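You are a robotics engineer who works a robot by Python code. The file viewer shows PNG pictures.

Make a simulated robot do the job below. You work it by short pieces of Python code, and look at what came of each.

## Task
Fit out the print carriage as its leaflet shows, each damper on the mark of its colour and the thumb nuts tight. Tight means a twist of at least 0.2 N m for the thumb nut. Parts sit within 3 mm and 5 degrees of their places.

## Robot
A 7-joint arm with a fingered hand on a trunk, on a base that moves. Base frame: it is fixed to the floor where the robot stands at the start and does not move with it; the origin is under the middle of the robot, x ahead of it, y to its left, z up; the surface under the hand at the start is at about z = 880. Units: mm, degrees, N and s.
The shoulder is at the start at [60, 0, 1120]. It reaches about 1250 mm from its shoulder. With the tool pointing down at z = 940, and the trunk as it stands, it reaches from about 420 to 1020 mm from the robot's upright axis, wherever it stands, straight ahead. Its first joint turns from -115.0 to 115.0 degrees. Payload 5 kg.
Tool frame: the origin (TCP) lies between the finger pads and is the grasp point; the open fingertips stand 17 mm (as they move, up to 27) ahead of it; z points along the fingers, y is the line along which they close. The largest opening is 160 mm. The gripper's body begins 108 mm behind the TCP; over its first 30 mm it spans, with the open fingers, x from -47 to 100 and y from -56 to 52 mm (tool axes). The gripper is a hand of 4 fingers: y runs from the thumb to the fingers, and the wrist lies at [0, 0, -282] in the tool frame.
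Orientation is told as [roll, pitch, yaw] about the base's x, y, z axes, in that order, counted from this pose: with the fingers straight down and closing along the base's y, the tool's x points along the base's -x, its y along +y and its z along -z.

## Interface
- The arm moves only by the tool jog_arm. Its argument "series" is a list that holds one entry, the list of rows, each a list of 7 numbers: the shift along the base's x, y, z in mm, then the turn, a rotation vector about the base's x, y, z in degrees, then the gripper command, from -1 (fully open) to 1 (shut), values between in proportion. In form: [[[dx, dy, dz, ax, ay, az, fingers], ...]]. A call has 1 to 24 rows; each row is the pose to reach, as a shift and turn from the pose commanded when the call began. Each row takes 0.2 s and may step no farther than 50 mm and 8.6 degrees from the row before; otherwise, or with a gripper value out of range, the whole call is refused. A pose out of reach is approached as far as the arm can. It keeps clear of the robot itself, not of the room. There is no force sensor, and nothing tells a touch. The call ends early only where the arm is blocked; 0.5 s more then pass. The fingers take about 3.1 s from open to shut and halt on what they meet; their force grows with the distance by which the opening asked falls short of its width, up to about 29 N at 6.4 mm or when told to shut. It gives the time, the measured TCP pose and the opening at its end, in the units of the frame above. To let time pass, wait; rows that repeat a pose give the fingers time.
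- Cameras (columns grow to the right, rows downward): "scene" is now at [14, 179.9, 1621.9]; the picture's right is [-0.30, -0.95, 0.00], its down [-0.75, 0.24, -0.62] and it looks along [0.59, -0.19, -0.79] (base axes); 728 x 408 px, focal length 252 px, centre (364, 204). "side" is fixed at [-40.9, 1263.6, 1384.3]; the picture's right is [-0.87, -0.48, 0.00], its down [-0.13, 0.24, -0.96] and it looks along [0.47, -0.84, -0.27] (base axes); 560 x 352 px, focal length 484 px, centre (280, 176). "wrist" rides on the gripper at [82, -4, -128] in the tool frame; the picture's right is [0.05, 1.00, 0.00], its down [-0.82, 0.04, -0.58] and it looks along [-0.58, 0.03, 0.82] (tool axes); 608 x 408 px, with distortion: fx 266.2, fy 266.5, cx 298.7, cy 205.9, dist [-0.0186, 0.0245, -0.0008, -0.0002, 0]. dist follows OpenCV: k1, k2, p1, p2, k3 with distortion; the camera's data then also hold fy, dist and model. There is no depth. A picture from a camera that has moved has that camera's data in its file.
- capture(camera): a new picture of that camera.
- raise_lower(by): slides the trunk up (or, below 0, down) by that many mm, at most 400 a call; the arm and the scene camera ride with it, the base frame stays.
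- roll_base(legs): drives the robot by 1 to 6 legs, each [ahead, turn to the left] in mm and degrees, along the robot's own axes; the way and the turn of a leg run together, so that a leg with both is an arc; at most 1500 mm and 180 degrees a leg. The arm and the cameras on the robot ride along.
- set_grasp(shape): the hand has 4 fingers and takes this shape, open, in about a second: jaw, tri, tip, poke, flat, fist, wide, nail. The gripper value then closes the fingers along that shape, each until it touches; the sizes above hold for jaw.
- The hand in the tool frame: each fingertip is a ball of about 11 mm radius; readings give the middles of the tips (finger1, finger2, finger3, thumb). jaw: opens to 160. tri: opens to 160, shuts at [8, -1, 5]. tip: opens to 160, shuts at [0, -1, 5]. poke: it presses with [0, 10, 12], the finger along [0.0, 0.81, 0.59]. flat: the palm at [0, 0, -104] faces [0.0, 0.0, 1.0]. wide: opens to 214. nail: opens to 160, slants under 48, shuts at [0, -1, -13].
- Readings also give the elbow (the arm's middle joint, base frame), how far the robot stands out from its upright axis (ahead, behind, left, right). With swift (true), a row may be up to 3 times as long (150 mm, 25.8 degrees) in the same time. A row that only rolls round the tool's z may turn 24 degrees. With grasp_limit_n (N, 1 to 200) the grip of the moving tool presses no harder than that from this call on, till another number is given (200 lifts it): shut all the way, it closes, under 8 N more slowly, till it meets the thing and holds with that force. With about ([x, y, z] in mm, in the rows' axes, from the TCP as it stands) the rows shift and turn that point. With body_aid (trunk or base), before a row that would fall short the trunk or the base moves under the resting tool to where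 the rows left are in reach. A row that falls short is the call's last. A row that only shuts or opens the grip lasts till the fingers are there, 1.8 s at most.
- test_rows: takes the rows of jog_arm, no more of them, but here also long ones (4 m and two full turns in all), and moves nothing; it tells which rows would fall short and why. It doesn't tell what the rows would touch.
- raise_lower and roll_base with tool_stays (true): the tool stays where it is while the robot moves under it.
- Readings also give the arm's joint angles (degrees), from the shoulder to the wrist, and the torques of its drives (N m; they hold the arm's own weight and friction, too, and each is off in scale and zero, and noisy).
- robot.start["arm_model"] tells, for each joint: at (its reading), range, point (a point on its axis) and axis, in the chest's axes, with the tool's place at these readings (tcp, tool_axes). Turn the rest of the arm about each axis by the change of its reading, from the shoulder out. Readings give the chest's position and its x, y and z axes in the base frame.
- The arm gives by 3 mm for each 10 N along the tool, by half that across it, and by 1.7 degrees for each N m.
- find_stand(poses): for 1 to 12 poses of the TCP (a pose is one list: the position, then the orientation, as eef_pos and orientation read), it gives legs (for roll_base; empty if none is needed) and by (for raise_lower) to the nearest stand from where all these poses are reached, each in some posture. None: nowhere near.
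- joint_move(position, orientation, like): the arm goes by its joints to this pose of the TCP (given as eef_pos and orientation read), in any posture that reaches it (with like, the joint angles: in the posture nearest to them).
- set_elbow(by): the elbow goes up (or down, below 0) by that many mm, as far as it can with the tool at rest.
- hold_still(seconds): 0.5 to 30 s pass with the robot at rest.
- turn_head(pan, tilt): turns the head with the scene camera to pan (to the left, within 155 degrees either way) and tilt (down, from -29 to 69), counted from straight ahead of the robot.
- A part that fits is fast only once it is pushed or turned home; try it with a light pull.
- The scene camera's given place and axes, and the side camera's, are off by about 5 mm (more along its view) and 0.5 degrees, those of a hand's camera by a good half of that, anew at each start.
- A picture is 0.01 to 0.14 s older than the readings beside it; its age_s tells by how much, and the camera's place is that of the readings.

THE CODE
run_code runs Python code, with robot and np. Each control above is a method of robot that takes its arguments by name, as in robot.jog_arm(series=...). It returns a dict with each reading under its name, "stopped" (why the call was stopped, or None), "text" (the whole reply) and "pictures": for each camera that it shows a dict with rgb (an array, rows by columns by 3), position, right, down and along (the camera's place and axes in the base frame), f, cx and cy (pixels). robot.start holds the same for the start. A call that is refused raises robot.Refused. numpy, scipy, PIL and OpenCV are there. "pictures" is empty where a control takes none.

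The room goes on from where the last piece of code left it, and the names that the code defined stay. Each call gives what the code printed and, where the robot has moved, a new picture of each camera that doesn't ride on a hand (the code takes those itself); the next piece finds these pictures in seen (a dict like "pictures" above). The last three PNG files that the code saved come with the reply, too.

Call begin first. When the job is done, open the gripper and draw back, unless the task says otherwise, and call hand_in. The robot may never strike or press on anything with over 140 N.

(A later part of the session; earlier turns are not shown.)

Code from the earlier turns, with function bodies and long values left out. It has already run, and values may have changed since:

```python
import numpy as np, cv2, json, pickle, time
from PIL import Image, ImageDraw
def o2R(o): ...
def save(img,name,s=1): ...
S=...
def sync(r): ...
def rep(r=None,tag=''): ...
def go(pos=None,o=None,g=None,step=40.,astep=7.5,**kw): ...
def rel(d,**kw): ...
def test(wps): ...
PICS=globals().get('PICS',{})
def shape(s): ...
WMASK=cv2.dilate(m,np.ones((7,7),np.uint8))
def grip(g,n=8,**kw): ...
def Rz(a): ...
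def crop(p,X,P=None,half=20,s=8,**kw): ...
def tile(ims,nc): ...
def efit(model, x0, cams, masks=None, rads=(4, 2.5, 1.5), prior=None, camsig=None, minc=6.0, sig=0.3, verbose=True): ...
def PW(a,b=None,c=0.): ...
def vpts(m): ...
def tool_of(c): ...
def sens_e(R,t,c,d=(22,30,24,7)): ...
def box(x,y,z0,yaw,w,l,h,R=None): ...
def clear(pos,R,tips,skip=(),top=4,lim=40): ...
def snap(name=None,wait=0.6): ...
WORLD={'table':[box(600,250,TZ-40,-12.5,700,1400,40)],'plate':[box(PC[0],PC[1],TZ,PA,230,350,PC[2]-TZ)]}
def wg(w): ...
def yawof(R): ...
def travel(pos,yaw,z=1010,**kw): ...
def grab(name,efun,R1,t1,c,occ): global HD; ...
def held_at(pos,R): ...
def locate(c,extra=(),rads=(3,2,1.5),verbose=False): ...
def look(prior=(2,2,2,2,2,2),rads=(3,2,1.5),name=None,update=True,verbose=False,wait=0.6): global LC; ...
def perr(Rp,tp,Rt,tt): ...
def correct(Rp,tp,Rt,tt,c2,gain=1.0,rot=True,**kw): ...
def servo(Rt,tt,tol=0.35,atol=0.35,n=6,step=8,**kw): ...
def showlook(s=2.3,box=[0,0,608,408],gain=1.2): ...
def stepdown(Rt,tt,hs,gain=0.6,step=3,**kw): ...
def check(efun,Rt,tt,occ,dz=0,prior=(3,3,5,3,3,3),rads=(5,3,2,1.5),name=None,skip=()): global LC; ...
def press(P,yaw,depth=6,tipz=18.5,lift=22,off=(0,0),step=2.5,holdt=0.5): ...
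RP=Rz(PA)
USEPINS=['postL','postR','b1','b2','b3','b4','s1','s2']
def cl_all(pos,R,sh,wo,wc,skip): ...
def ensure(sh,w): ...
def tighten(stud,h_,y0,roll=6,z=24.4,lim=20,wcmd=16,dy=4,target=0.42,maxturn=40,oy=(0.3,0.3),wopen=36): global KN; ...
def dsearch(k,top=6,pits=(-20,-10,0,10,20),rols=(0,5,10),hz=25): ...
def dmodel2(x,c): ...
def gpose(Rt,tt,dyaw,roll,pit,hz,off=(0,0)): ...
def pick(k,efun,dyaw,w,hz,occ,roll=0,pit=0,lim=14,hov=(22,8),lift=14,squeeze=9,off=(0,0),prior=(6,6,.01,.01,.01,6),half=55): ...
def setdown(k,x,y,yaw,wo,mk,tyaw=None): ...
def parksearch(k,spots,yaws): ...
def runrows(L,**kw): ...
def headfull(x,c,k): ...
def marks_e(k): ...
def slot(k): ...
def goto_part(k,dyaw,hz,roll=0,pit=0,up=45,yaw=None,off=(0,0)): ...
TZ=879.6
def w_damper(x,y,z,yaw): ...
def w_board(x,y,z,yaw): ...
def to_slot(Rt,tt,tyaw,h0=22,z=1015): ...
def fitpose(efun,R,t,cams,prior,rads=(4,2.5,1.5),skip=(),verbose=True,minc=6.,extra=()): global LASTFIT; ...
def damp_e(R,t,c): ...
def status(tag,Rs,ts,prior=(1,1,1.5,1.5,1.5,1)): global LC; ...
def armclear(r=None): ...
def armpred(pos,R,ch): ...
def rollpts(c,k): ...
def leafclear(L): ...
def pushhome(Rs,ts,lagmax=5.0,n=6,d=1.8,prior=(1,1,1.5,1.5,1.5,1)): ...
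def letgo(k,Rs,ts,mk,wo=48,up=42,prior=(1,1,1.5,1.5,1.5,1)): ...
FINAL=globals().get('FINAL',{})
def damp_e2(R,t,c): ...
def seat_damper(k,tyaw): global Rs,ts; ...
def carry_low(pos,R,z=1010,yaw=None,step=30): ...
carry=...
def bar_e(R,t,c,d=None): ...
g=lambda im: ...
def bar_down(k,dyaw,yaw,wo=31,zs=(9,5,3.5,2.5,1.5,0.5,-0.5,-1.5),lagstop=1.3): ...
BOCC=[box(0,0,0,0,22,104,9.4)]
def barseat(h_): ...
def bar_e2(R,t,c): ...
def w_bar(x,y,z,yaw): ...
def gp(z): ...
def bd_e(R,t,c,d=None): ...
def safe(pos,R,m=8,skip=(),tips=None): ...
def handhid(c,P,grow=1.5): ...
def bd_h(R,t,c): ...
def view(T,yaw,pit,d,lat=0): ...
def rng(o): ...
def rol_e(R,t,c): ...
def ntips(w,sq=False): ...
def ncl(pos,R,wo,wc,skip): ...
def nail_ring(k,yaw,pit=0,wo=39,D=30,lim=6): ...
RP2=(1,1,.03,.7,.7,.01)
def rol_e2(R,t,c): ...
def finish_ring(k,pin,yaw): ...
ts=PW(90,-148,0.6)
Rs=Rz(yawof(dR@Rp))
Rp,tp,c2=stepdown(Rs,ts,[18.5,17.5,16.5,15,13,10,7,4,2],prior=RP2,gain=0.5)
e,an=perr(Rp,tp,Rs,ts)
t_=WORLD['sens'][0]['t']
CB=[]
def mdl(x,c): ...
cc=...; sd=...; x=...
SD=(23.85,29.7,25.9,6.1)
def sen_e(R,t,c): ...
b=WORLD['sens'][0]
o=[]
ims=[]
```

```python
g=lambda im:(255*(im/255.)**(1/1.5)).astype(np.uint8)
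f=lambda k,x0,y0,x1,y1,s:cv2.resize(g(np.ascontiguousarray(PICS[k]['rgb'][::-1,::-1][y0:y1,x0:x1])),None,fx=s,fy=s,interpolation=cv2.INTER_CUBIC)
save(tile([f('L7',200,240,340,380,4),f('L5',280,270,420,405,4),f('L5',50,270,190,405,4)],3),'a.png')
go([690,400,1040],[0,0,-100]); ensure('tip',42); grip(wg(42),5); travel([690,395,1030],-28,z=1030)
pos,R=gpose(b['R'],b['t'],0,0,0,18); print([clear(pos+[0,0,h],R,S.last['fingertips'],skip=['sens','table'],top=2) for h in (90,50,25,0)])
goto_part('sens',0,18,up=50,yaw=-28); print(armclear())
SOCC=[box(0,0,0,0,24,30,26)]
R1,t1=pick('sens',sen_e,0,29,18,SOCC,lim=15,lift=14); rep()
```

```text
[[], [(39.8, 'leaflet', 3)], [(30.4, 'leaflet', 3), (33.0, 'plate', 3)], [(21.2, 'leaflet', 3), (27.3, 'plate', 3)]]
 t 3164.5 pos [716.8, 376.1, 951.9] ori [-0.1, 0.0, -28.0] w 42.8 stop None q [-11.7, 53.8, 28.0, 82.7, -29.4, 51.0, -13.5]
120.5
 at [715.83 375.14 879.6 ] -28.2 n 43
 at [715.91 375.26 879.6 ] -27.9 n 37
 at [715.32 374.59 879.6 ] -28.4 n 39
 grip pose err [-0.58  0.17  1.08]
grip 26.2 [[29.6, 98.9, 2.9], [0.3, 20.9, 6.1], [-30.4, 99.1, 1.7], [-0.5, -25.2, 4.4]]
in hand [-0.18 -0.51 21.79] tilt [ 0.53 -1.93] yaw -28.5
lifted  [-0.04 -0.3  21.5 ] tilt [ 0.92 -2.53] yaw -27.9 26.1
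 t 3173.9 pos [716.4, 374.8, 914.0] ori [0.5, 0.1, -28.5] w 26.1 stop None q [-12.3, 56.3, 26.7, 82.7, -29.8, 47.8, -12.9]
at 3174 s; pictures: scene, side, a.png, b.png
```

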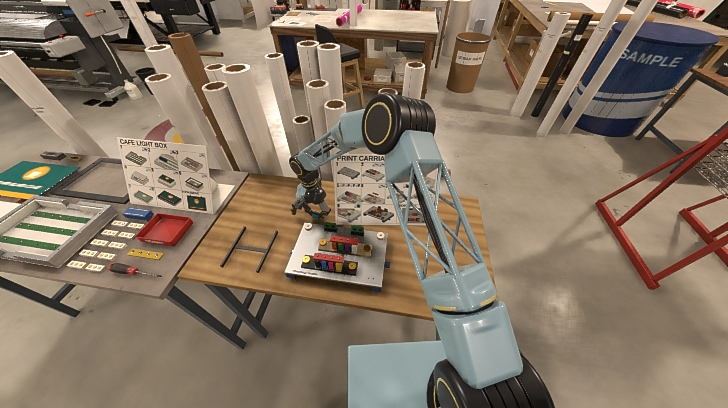

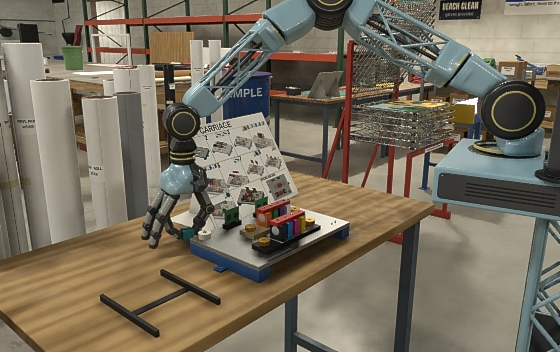

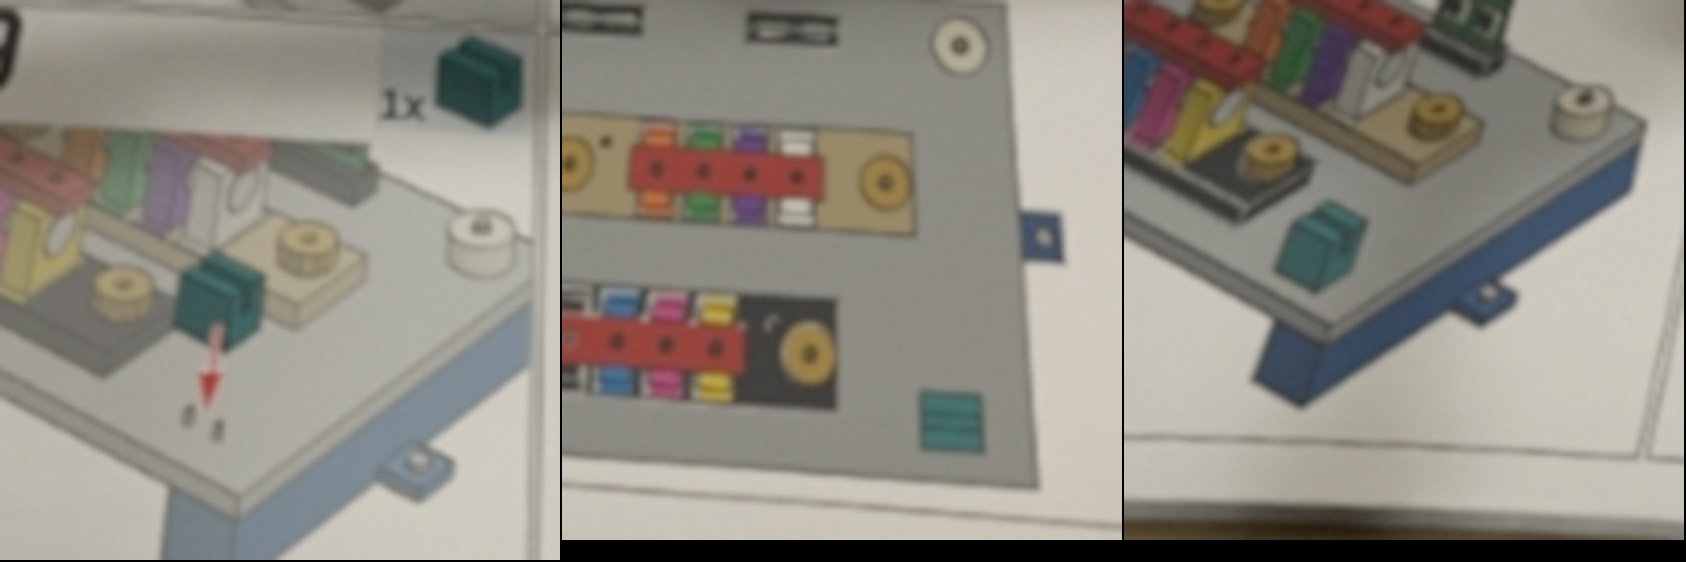

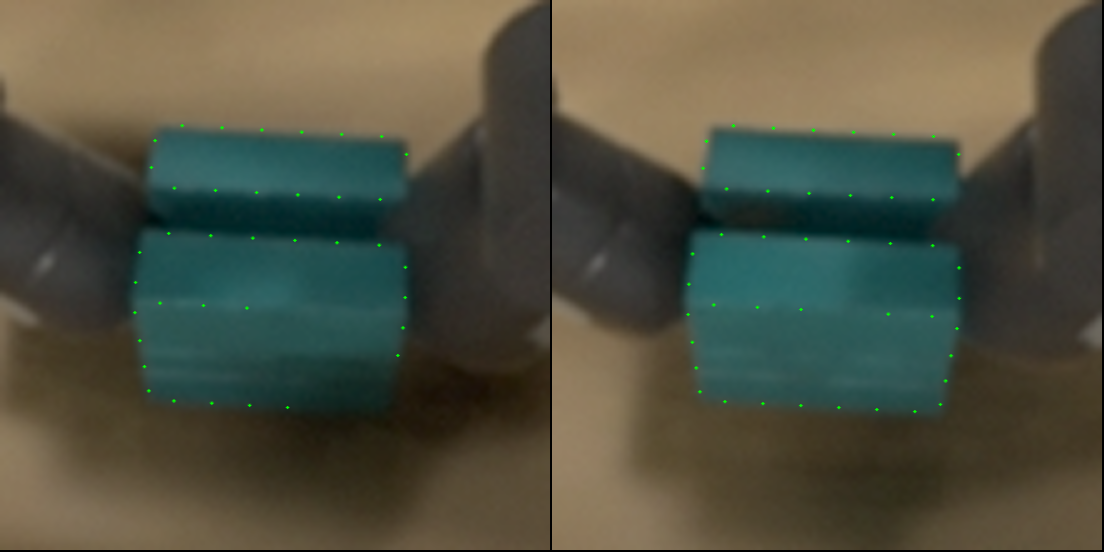

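```python
go(S.pos+[0,10,60],step=10); go([690,390,1045],step=15); go([540,280,1050],step=25)
r=robot.roll_base(legs=[[-110,0]],tool_stays=True); sync(r); print(r['robot x, y, heading'],r['stopped'])
r=robot.raise_lower(by=float(1120-r['chest position'][2]),tool_stays=True); sync(r); rep()
Rs,ts=RP.copy(),PW(-90,-135,0.6); Rs=to_slot(Rs,ts,-192,h0=24,z=1050)
SP=(1,1,.1,1,1,1)
Rp,tp,c2=look(prior=(1.5,1.5,.3,1.5,1.5,1.5)); print(*perr(Rp,tp,Rs,ts),HD.t); a=showlook()
Rp,tp,c2=servo(Rs,ts+[0,0,10],tol=0.45,atol=0.8,n=5,prior=SP); save(a,'a.png'); save(crop(LC,ts+[0,0,20],LASTFIT[0][1],60,7,gain=1.3),'b.png'); rep()
```

```text
[-136.5, -1.1, -0.5] None
 t 3184.3 pos [539.7, 279.2, 1048.2] ori [-0.1, 0.3, -28.5] w 25.5 stop None q [0.7, 31.3, 35.0, 95.5, -20.0, 59.9, -21.2]
seat clearance [(3.6, 'pin_s2', 1), (4.0, 'plate', 1), (6.9, 'pin_s1', 3), (18.9, 'blk', 3)]
[ 1.25  0.43 25.11] [-1.25 -0.31 -0.98] [ 0.36  0.45 21.7 ]
 servo err [ 1.02 -0.52 14.94] [-0.29  3.52  0.66] inhand [ 0.12  1.34 21.72]
 servo err [-1.03  0.82  0.57] [0.07 0.43 0.02] inhand [ 0.17  1.06 21.77]
 servo err [-0.84  0.17  0.06] [-0.07 -0.35 -0.  ] inhand [ 0.09  1.15 21.79]
 servo err [ 0.74  0.21 -1.5 ] [-0.44  0.1  -0.5 ] inhand [ 0.25  0.71 21.86]
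 servo err [ 0.86  0.26 -0.89] [ 0.03  0.11 -0.53] inhand [ 0.12  0.84 21.88]
 servo err [-0.33 -0.55 -0.07] [-0.62  0.31  0.21] inhand [ 0.23  0.72 21.93]
 t 3200.1 pos [401.8, 158.7, 951.8] ori [-2.7, 5.5, 167.4] w 22.9 stop None q [-15.1, 15.8, 4.3, 129.8, -4.0, 28.3, 124.8]
at 3200 s; pictures: scene, side, a.png, b.png
```

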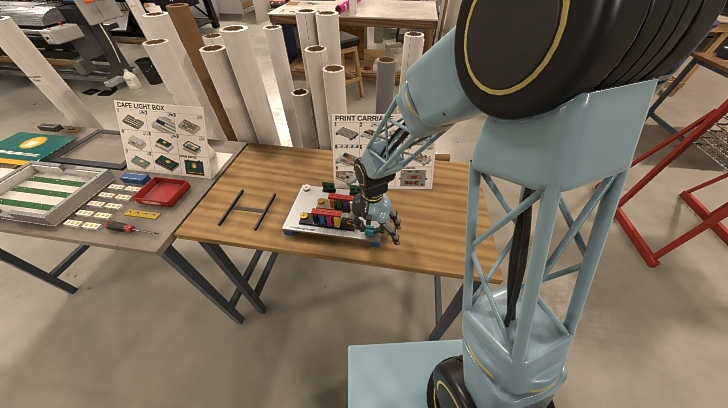

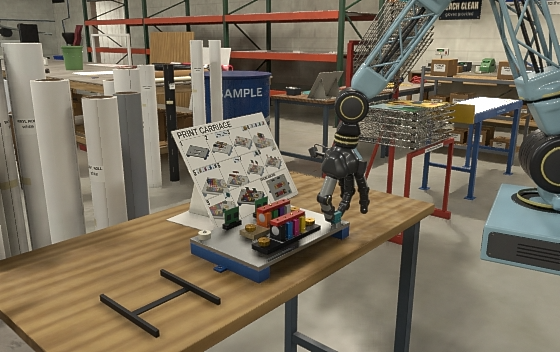

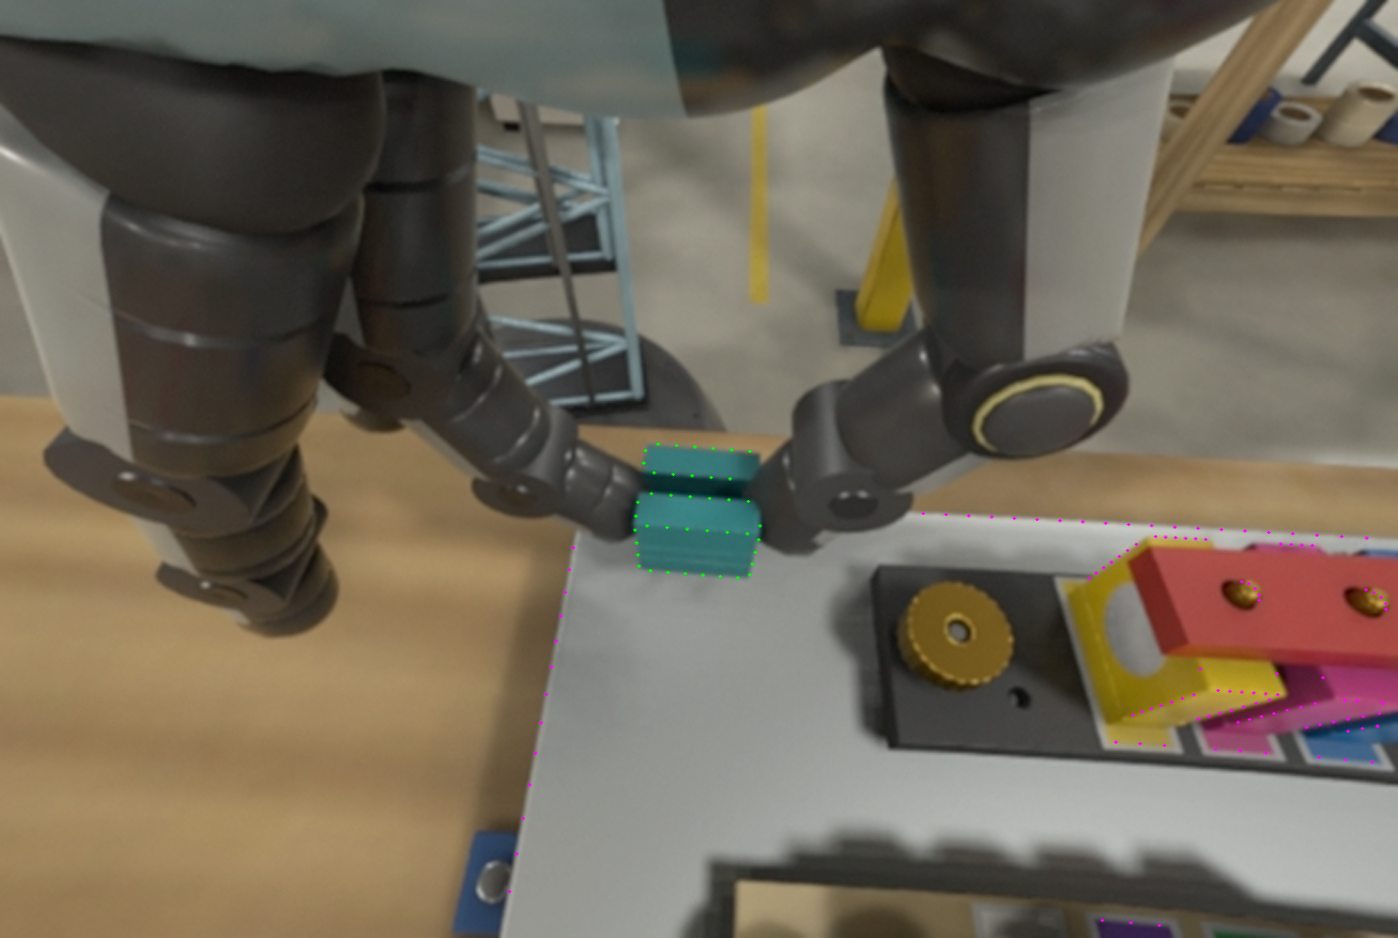

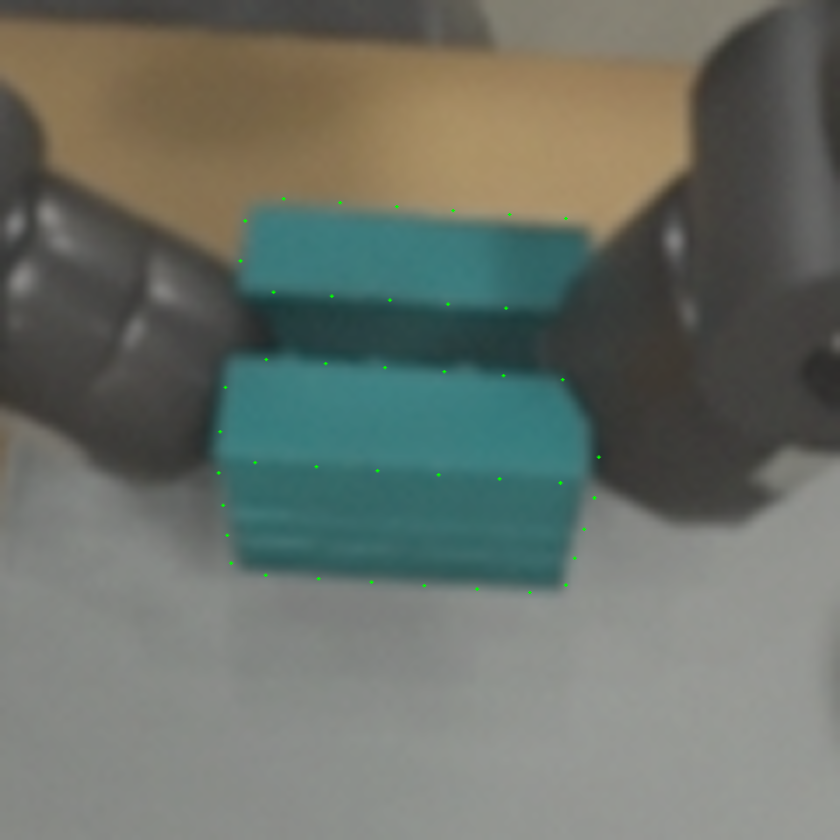

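```python
print(S.last['fingertips'],S.last['gripper_width'])
c2=LC; pos,R=tool_of(c2); ims=[]
for dz in (0,3,6):
    Rq,tq=held_at(pos,R); v=tq+[0,0,20]-c2['position']; v/=abs(v[2])
    Rp,tp=fitpose(sen_e,Rq,tq+dz*v,[c2],(2,2,4,3,3,3),rads=(3,2,1.5),skip=(),verbose=True); print(dz,'inhand',R.T@(tp-pos),*perr(Rp,tp,Rs,ts),len(LASTFIT[0][1])); ims.append(crop(c2,ts+[0,0,20],LASTFIT[0][1],45,6,gain=1.5))
save(tile(ims,3),'b.png')
save(seen['side']['rgb'][180:250,300:380],'a.png',10)
```

```text
[[30.3, 95.6, 5.4], [0.2, 20.4, 6.7], [-30.1, 94.1, 4.0], [0.5, -23.7, 4.0]] 22.9
fit n [42] med [0.13]
  d [-0.89  0.43 -2.88  0.93 -1.4  -0.34] sd [0.18 0.18 0.44 0.46 0.32 0.41]
0 inhand [-1.    0.61 24.72] [-1.29 -0.32  7.04] [ 0.58 -0.87 -0.13] 42
fit n [41] med [0.14]
  d [ 0.53  0.16  0.05  1.05 -1.45 -0.37] sd [0.18 0.18 0.44 0.48 0.32 0.41]
3 inhand [-1.04  0.6  24.78] [-1.32 -0.3   6.98] [ 0.71 -0.89 -0.16] 41
fit n [35] med [0.12]
  d [ 1.98 -0.16  3.09  1.1  -1.5  -0.26] sd [0.19 0.19 0.47 0.6  0.32 0.47]
6 inhand [-1.01  0.61 24.74] [-1.3  -0.31  7.02] [ 0.77 -0.93 -0.05] 35
at 3200 s; pictures: b.png, a.png
```

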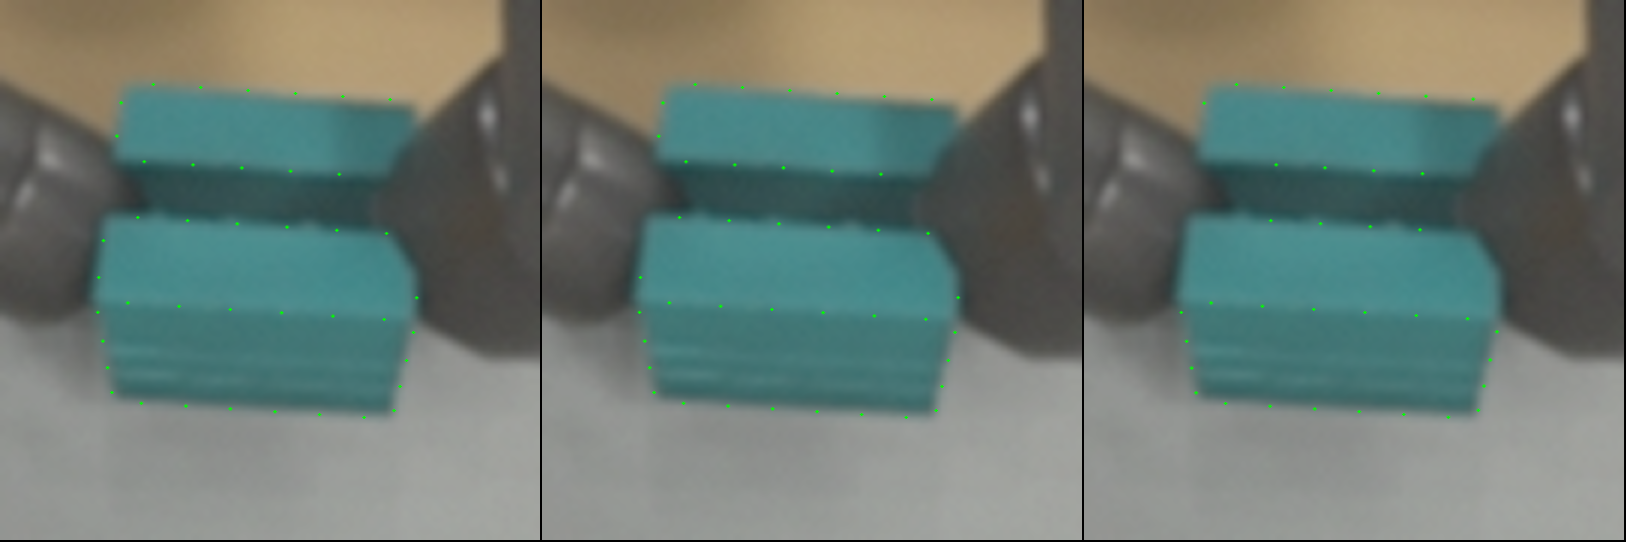

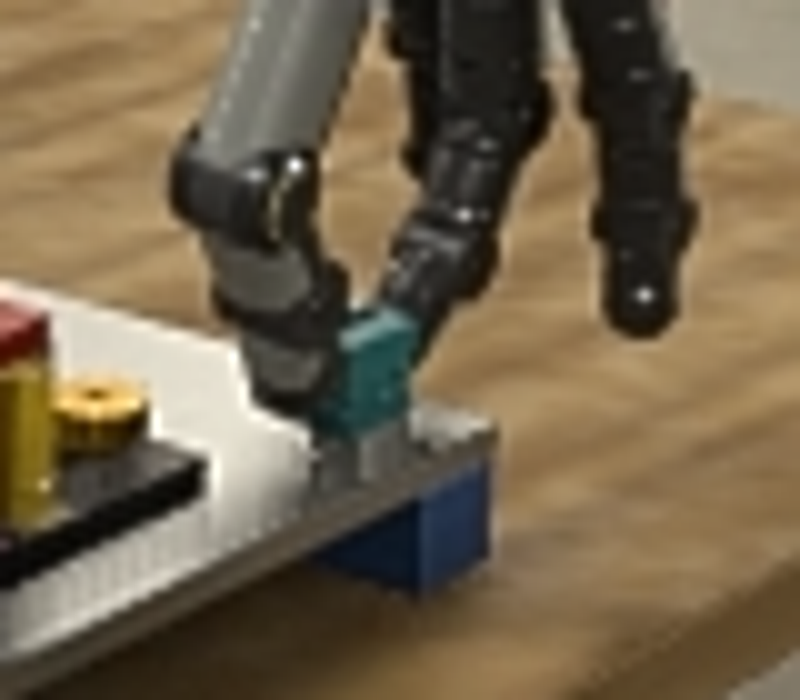

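```python
HD.R=R.T@Rp; HD.t=R.T@(tp-pos); SP=(1,1,1.0,1.,1.,1)
correct(Rp,tp,Rs,ts+[0,0,8.5],c2,rot=False,step=5,grasp_limit_n=8)
for i in range(3):
    Rp,tp,c2=look(prior=SP,wait=0.5); e,an=perr(Rp,tp,Rs,ts); print(e,an,HD.t,S.last['gripper_width'])
    if np.hypot(e[0],e[1])<0.7 or i==2: break
    correct(Rp,tp,Rs,ts+[0,0,8.0],c2,rot=False,step=5,gain=0.8)
a=crop(LC,ts+[0,0,18],LASTFIT[0][1],45,6,gain=1.5)
if np.hypot(e[0],e[1])<1.1 and abs(an).max()<4:
    for h_ in (5.5,3,1):
        correct(Rp,tp,Rs,ts+np.r_[(tp-ts)[:2]*0.5,h_],c2,rot=False,step=3); Rp,tp,c2=look(prior=SP,wait=0.5); e,an=perr(Rp,tp,Rs,ts); print(h_,e,an,HD.t,S.last['gripper_width'],c2['tq'][[1,3]])
        if e[2]>h_+2 or abs(an).max()>5: break
save(tile([a,crop(LC,ts+[0,0,18],LASTFIT[0][1],45,6,gain=1.5)],2),'b.png')
```

```text
[-0.31  0.14  7.37] [ 0.22 -0.56 -0.3 ] [-1.21  0.47 25.18] 22.6
5.5 [-0.27 -0.06  5.92] [-0.02 -0.49 -0.36] [-1.15  0.53 25.06] 22.6 [-24.05 -10.96]
3 [-0.31 -0.06  3.73] [-0.12 -0.36 -0.33] [-1.12  0.63 24.94] 22.6 [-25.09 -11.5 ]
1 [-0.13  0.14  1.05] [-0.32 -0.43 -0.25] [-1.13  0.63 24.97] 22.6 [-24.32 -10.63]
at 3204 s; pictures: scene, side, b.png
```

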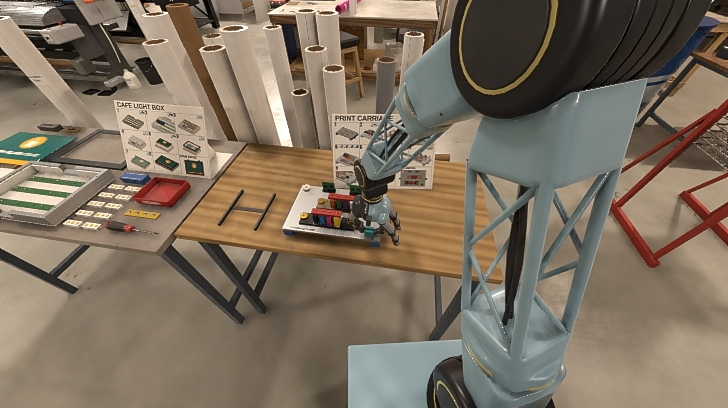

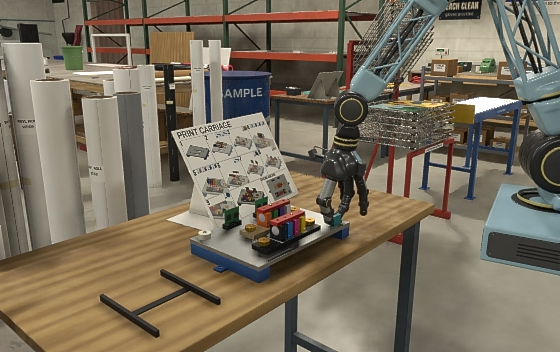

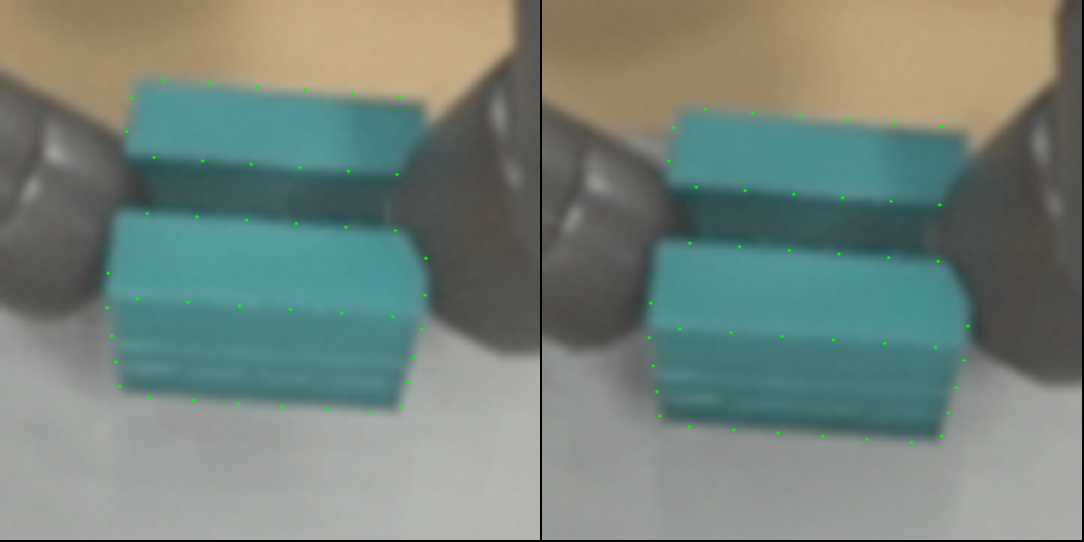

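```python
l0=(tool_of(LC)[0]-S.pos)[2]; print(l0)
Rp,tp=pushhome(Rs,ts,lagmax=l0+4.0,n=6,d=1.6,prior=(.5,.5,1.5,.7,.7,.7)); ims=[crop(LC,ts+[0,0,15],LASTFIT[0][1],45,5,gain=1.5)]
lag=tool_of(LC)[0]-S.pos; rel([0,0,max(0,lag[2]-l0-0.8)],step=2); grip(wg(40),4); status(' open',Rs,ts,(.5,.5,1.5,.7,.7,.7)); rel([0,0,40],step=7)
check(sen_e,Rs,ts,SOCC,prior=(1,1,2,1.5,1.5,1.5),rads=(3,2,1.5)); ims.append(crop(LC,ts+[0,0,15],LASTFIT[0][1],45,5,gain=1.5))
WORLD['sensor']=[box(*ts,yawof(Rs),24,30,26)]; FINAL['sensor']=(sen_e,Rs.copy(),ts.copy())
for k in ('s1','s2'): USEPINS.remove(k)
go([S.pos[0],S.pos[1],ts[2]+26+19.5+20],[0,0,-192]); grip(wg(4),6)
P=ts+[0,0,25.9]; print(clear(P+[0,0,19.5]-o2R([0,0,-192])@[0,6,0],o2R([0,0,-192]),S.last['fingertips']))
c=press(P,-192,depth=9,tipz=19.5,off=(0,6),lift=20); ims.append(crop(c,ts+[0,0,15],None,45,5,gain=1.5))
grip(wg(50),4); check(sen_e,Rs,ts,SOCC,prior=(1,1,2,1.5,1.5,1.5),rads=(3,2,1.5),skip=['sensor']); ims.append(crop(LC,ts+[0,0,15],LASTFIT[0][1],45,5,gain=1.5))
save(tile(ims,4),'b.png'); rep()
```

```text
-0.13244167404388918
 push part [ 0.   -0.05  0.19] [-0.26  0.36 -0.16] tool h 25.16 lag [0.34 0.95 0.6 ] tq [-23.96  -9.26] 22.6
 push part [0.   0.06 0.51] [-0.24  0.5  -0.23] tool h 24.83 lag [0.42 1.15 1.88] tq [-22.16  -8.86] 23.3
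 push part [-0.03 -0.04  0.14] [-0.32  0.46 -0.16] tool h 24.09 lag [0.47 1.11 2.74] tq [-20.9   -8.28] 23.4
 push part [-0.02  0.    0.11] [-0.26  0.29 -0.22] tool h 23.73 lag [0.41 1.19 3.97] tq [-19.73  -6.97] 23.8
 open part [-0.07 -0.03 -0.26] [-0.21  0.24 -0.14] tool h 23.19 lag [-0.55  1.32  0.13] tq [-24.56 -10.77] 39.8
check [0.41 0.04 1.22] [-0.32  0.1  -0.11]
[(2.9, 'sensor', 1), (22.5, 'pin_s2', 1), (24.7, 'pin_s1', 3), (29.5, 'plate', 1)]
 press: rest above target -1.7 lag [-0.57 -0.72  7.29] dtq [ 8.44  2.62 -1.75] tips [-0.7, 10.9, 5.8] [0.2, -14.2, 4.3] None
check [0.01 0.14 0.5 ] [-0.41  0.26  0.19]
 t 3224.9 pos [405.4, 165.6, 986.1] ori [0.0, 0.2, 167.9] w 47.1 stop None q [-15.3, 15.6, 4.3, 123.6, -1.8, 40.6, 122.6]
at 3225 s; pictures: scene, side, b.png
```

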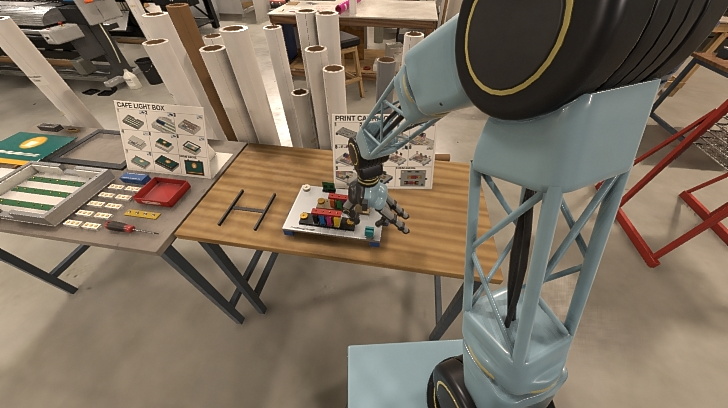

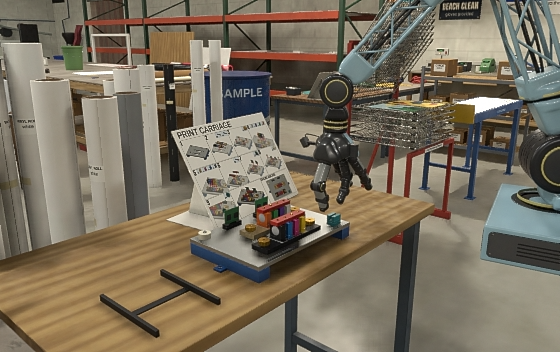

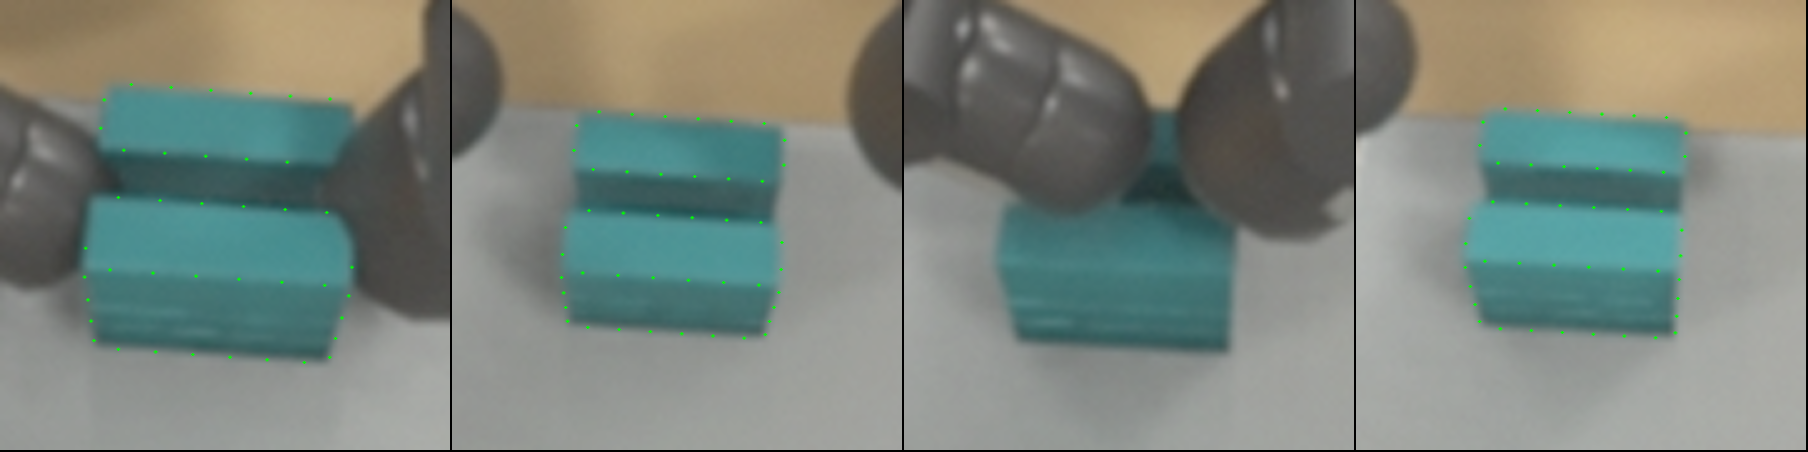

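```python
src='''
def pull_test(k,sh,yaw,w,h,occ,lift=4.5,lim=2.0,wo=None,skipc=(),zc=5,PR=(.4,.4,4,.7,.7,.5),hov=30):
    ef,Rq,tq=FINAL[k]; wo=w+9 if wo is None else wo; R=o2R([0,0,yaw]); pos=tq+[0,0,h]-R@[0,-0.3,zc]
    cl=(cl_all(pos,R,sh,wo,w-3,(k,)+tuple(skipc)) if sh!='nail' else ncl(pos,R,wo,w-3,(k,)+tuple(skipc))); print(k,'clear',cl)
    if cl[0]<4: print('too near'); return None
    if S.last['shape']!=sh: go([S.pos[0],S.pos[1],max(S.pos[2],1040)]); shape(sh)
    grip(wg(wo),7); carry(pos+[0,0,hov],R,z=max(1040,S.pos[2]),yaw=yaw); ex=[dict(b,R=Rq@b['R'],t=tq+Rq@b['t']) for b in occ]
    for z in (14,4,0,0,0):
        c2=locate(snap(wait=0.5)); p=tool_of(c2)[0]; e=p-(pos+[0,0,z])
        if z==0 and abs(e).max()<0.7: break
        go(S.pos-(0.8 if z==0 else 1)*e,R,step=6)
    def meas(tag):
        c2=locate(snap(wait=0.6)); best=None
        for dz in (0,lift):
            Rp,tp=fitpose(ef,Rq,tq+[0,0,dz],[c2],PR,rads=(2.5,2,1.5),skip=[k],verbose=False); n=len(LASTFIT[0][1])
            if best is None or n>best[0]+2: best=(n,Rp,tp,LASTFIT[0][1])
        print(' ',tag,'part',*perr(best[1],best[2],Rq,tq),'n',best[0],'tool h %.2f'%((tool_of(c2)[0]-tq)[2]),'w',S.last['gripper_width'],c2['tq'][[1,3]])
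        return best[2][2]-tq[2],crop(c2,tq+[0,0,h*0.7],best[3],60 if w<80 else 130,4 if w<80 else 1.85,gain=1.3)
    z0,i0=meas('open  '); grip(wg(w-5),7,grasp_limit_n=lim); z1,i1=meas('gripped'); rel([0,0,lift],step=1.5); z2,i2=meas('pulled')
    rose=z2-z1>1.8
    if rose: print('  PART ROSE'); rel([0,0,-lift],step=1.5)
    grip(wg(wo),5); z3,i3=meas('let go'); rel([0,0,hov+10],step=8); save(tile([i0,i1,i2,i3],4),'b.png'); return not rose
'''
open('h32.py','w').write(src); exec(src)
print(pull_test('sensor','tip',-192,30,16,SOCC,skipc=('pin_s1','pin_s2','plate'))); rep()
```

```text
sensor clear (11.8, 'blk', 3)
  open   part [-0.12  0.18  0.53] [-0.3   0.45 -0.21] n 46 tool h 21.17 w 38.9 [-26.12 -11.16]
  gripped part [-0.11  0.17  0.47] [-0.37  0.41 -0.14] n 46 tool h 21.05 w 29.2 [-27.01 -10.  ]
  pulled part [-0.17  0.25  0.67] [-0.2   0.42 -0.09] n 45 tool h 24.88 w 28.5 [-26.95 -11.42]
  let go part [-0.04  0.29  0.83] [-0.06  0.41 -0.22] n 46 tool h 25.29 w 38.1 [-26.48 -10.63]
True
 t 3244.4 pos [404.8, 158.0, 985.9] ori [0.0, -0.1, 167.9] w 38.3 stop None q [-14.1, 15.6, 4.8, 124.0, -1.8, 40.5, 121.8]
at 3244 s; pictures: scene, side, b.png
```

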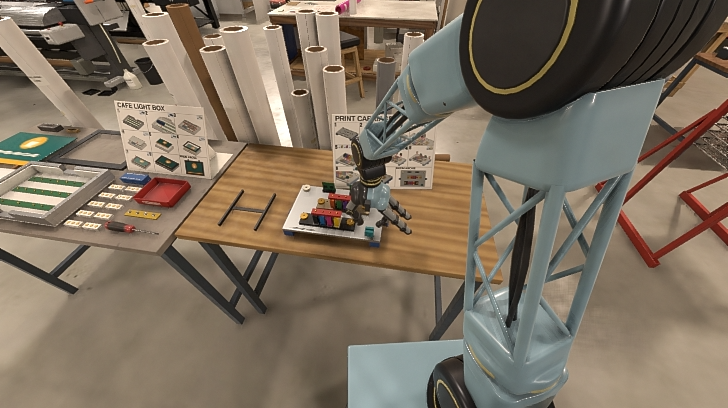

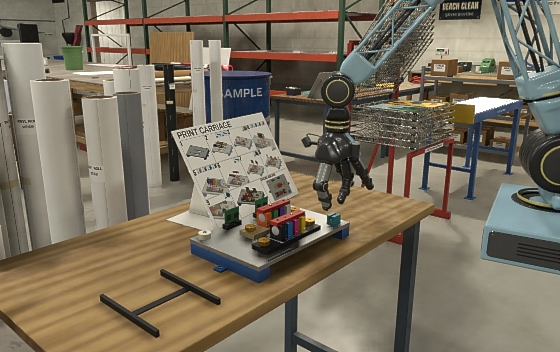

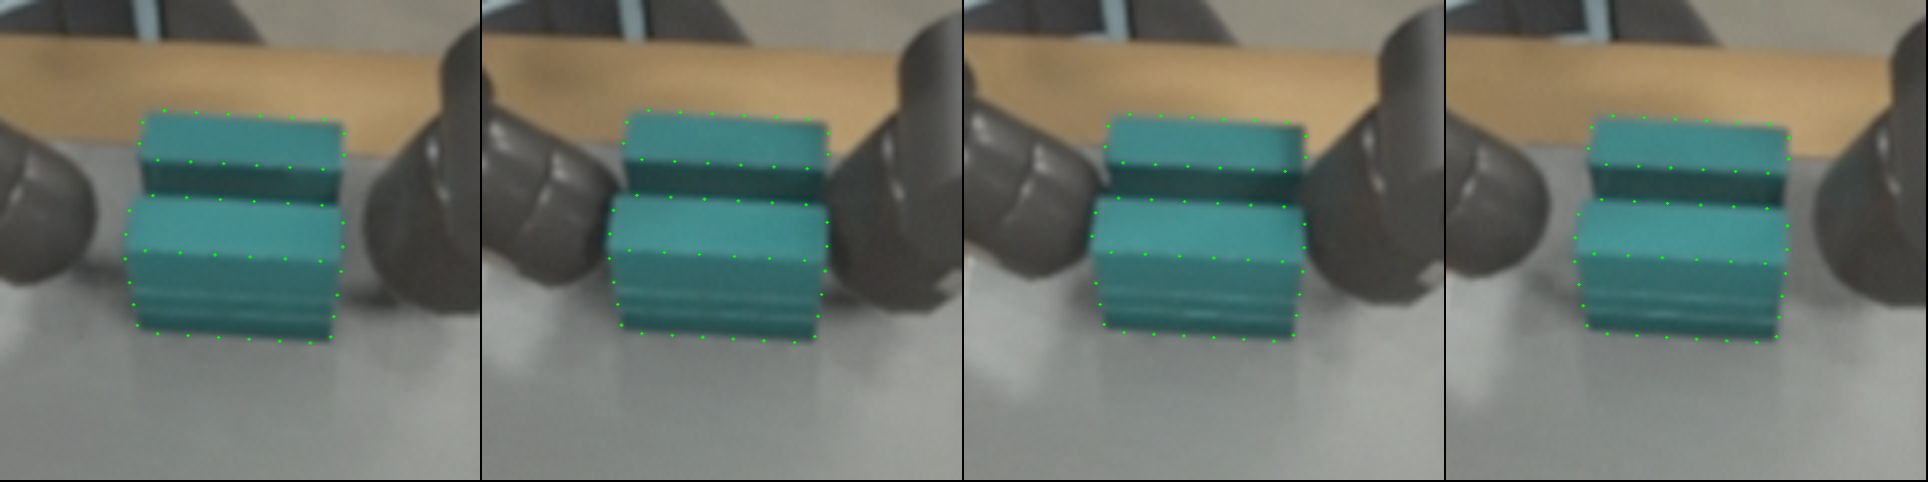

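```python
print(list(FINAL))
ok1=pull_test('bar_blk','tip',-192,104,4.0,BOCC,wo=114); im1=np.array(Image.open('b.png'))
ok2=pull_test('bar_tan','tip',-192,104,4.0,BOCC,wo=114) if ok1 else None; im2=np.array(Image.open('b.png'))
save(tile([im1,im2],1),'b.png'); print(ok1,ok2); rep()
```

```text
['white', 'purple', 'green', 'orange', 'black', 'blue', 'pink', 'yellow', 'bar_tan', 'bar_blk', 'bdR', 'bdL', 'rolL', 'rolR', 'sensor']
bar_blk clear (3.9, 'yellow', 1)
too near
None None
 t 3244.4 pos [404.8, 158.0, 985.9] ori [0.0, -0.1, 167.9] w 38.3 stop None q [-14.1, 15.6, 4.8, 124.0, -1.8, 40.5, 121.8]
at 3244 s; pictures: b.png
```

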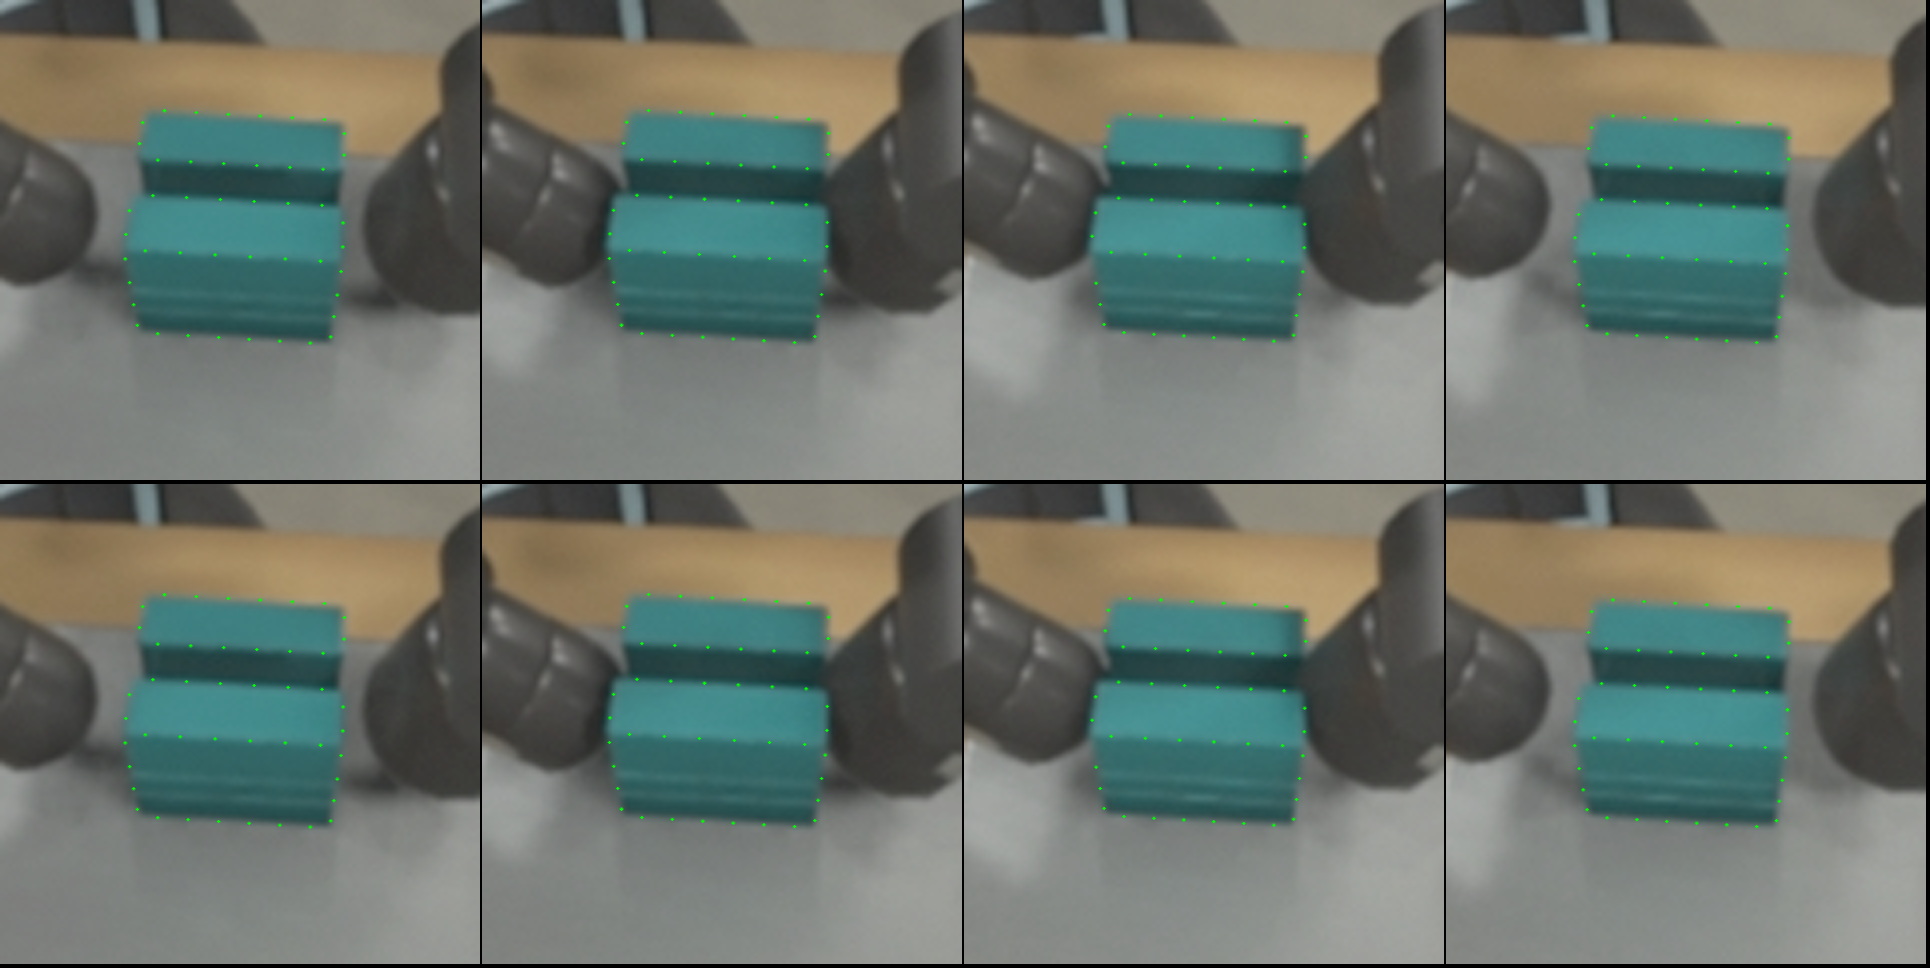

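```python
ok1=pull_test('bar_blk','tip',-192,104,5.2,BOCC,wo=114,lift=4); im1=np.array(Image.open('b.png')); ims=[im1]; ok2=None
if ok1:
    ok2=pull_test('bar_tan','tip',-192,104,5.2,BOCC,wo=114,lift=4)
    if ok2 is not None: ims.append(np.array(Image.open('b.png')))
save(tile(ims,1),'b.png'); print(ok1,ok2); rep()
```

```text
bar_blk clear (4.2, 'yellow', 1)
  open   part [-0.55 -0.91 -0.59] [-0.62  1.09  0.5 ] n 93 tool h 10.67 w 114.7 [-32.57 -13.35]
  gripped part [-0.64  0.24 -0.65] [-0.56  1.06  0.4 ] n 90 tool h 10.64 w 100.1 [-32.44 -13.26]
  pulled part [-0.49  0.24  3.01] [-0.51  0.82  0.34] n 84 tool h 14.42 w 100.1 [-31.77 -13.07]
  PART ROSE
  let go part [-0.21  0.61 -0.45] [0.27 1.19 0.21] n 90 tool h 11.11 w 113.5 [-31.9  -12.74]
False None
 t 3265.4 pos [462.0, 304.6, 1021.3] ori [-0.1, -0.1, 168.0] w 113.5 stop None q [-23.5, 23.3, 7.5, 106.3, -3.7, 50.6, 134.5]
at 3265 s; pictures: scene, side, b.png
```

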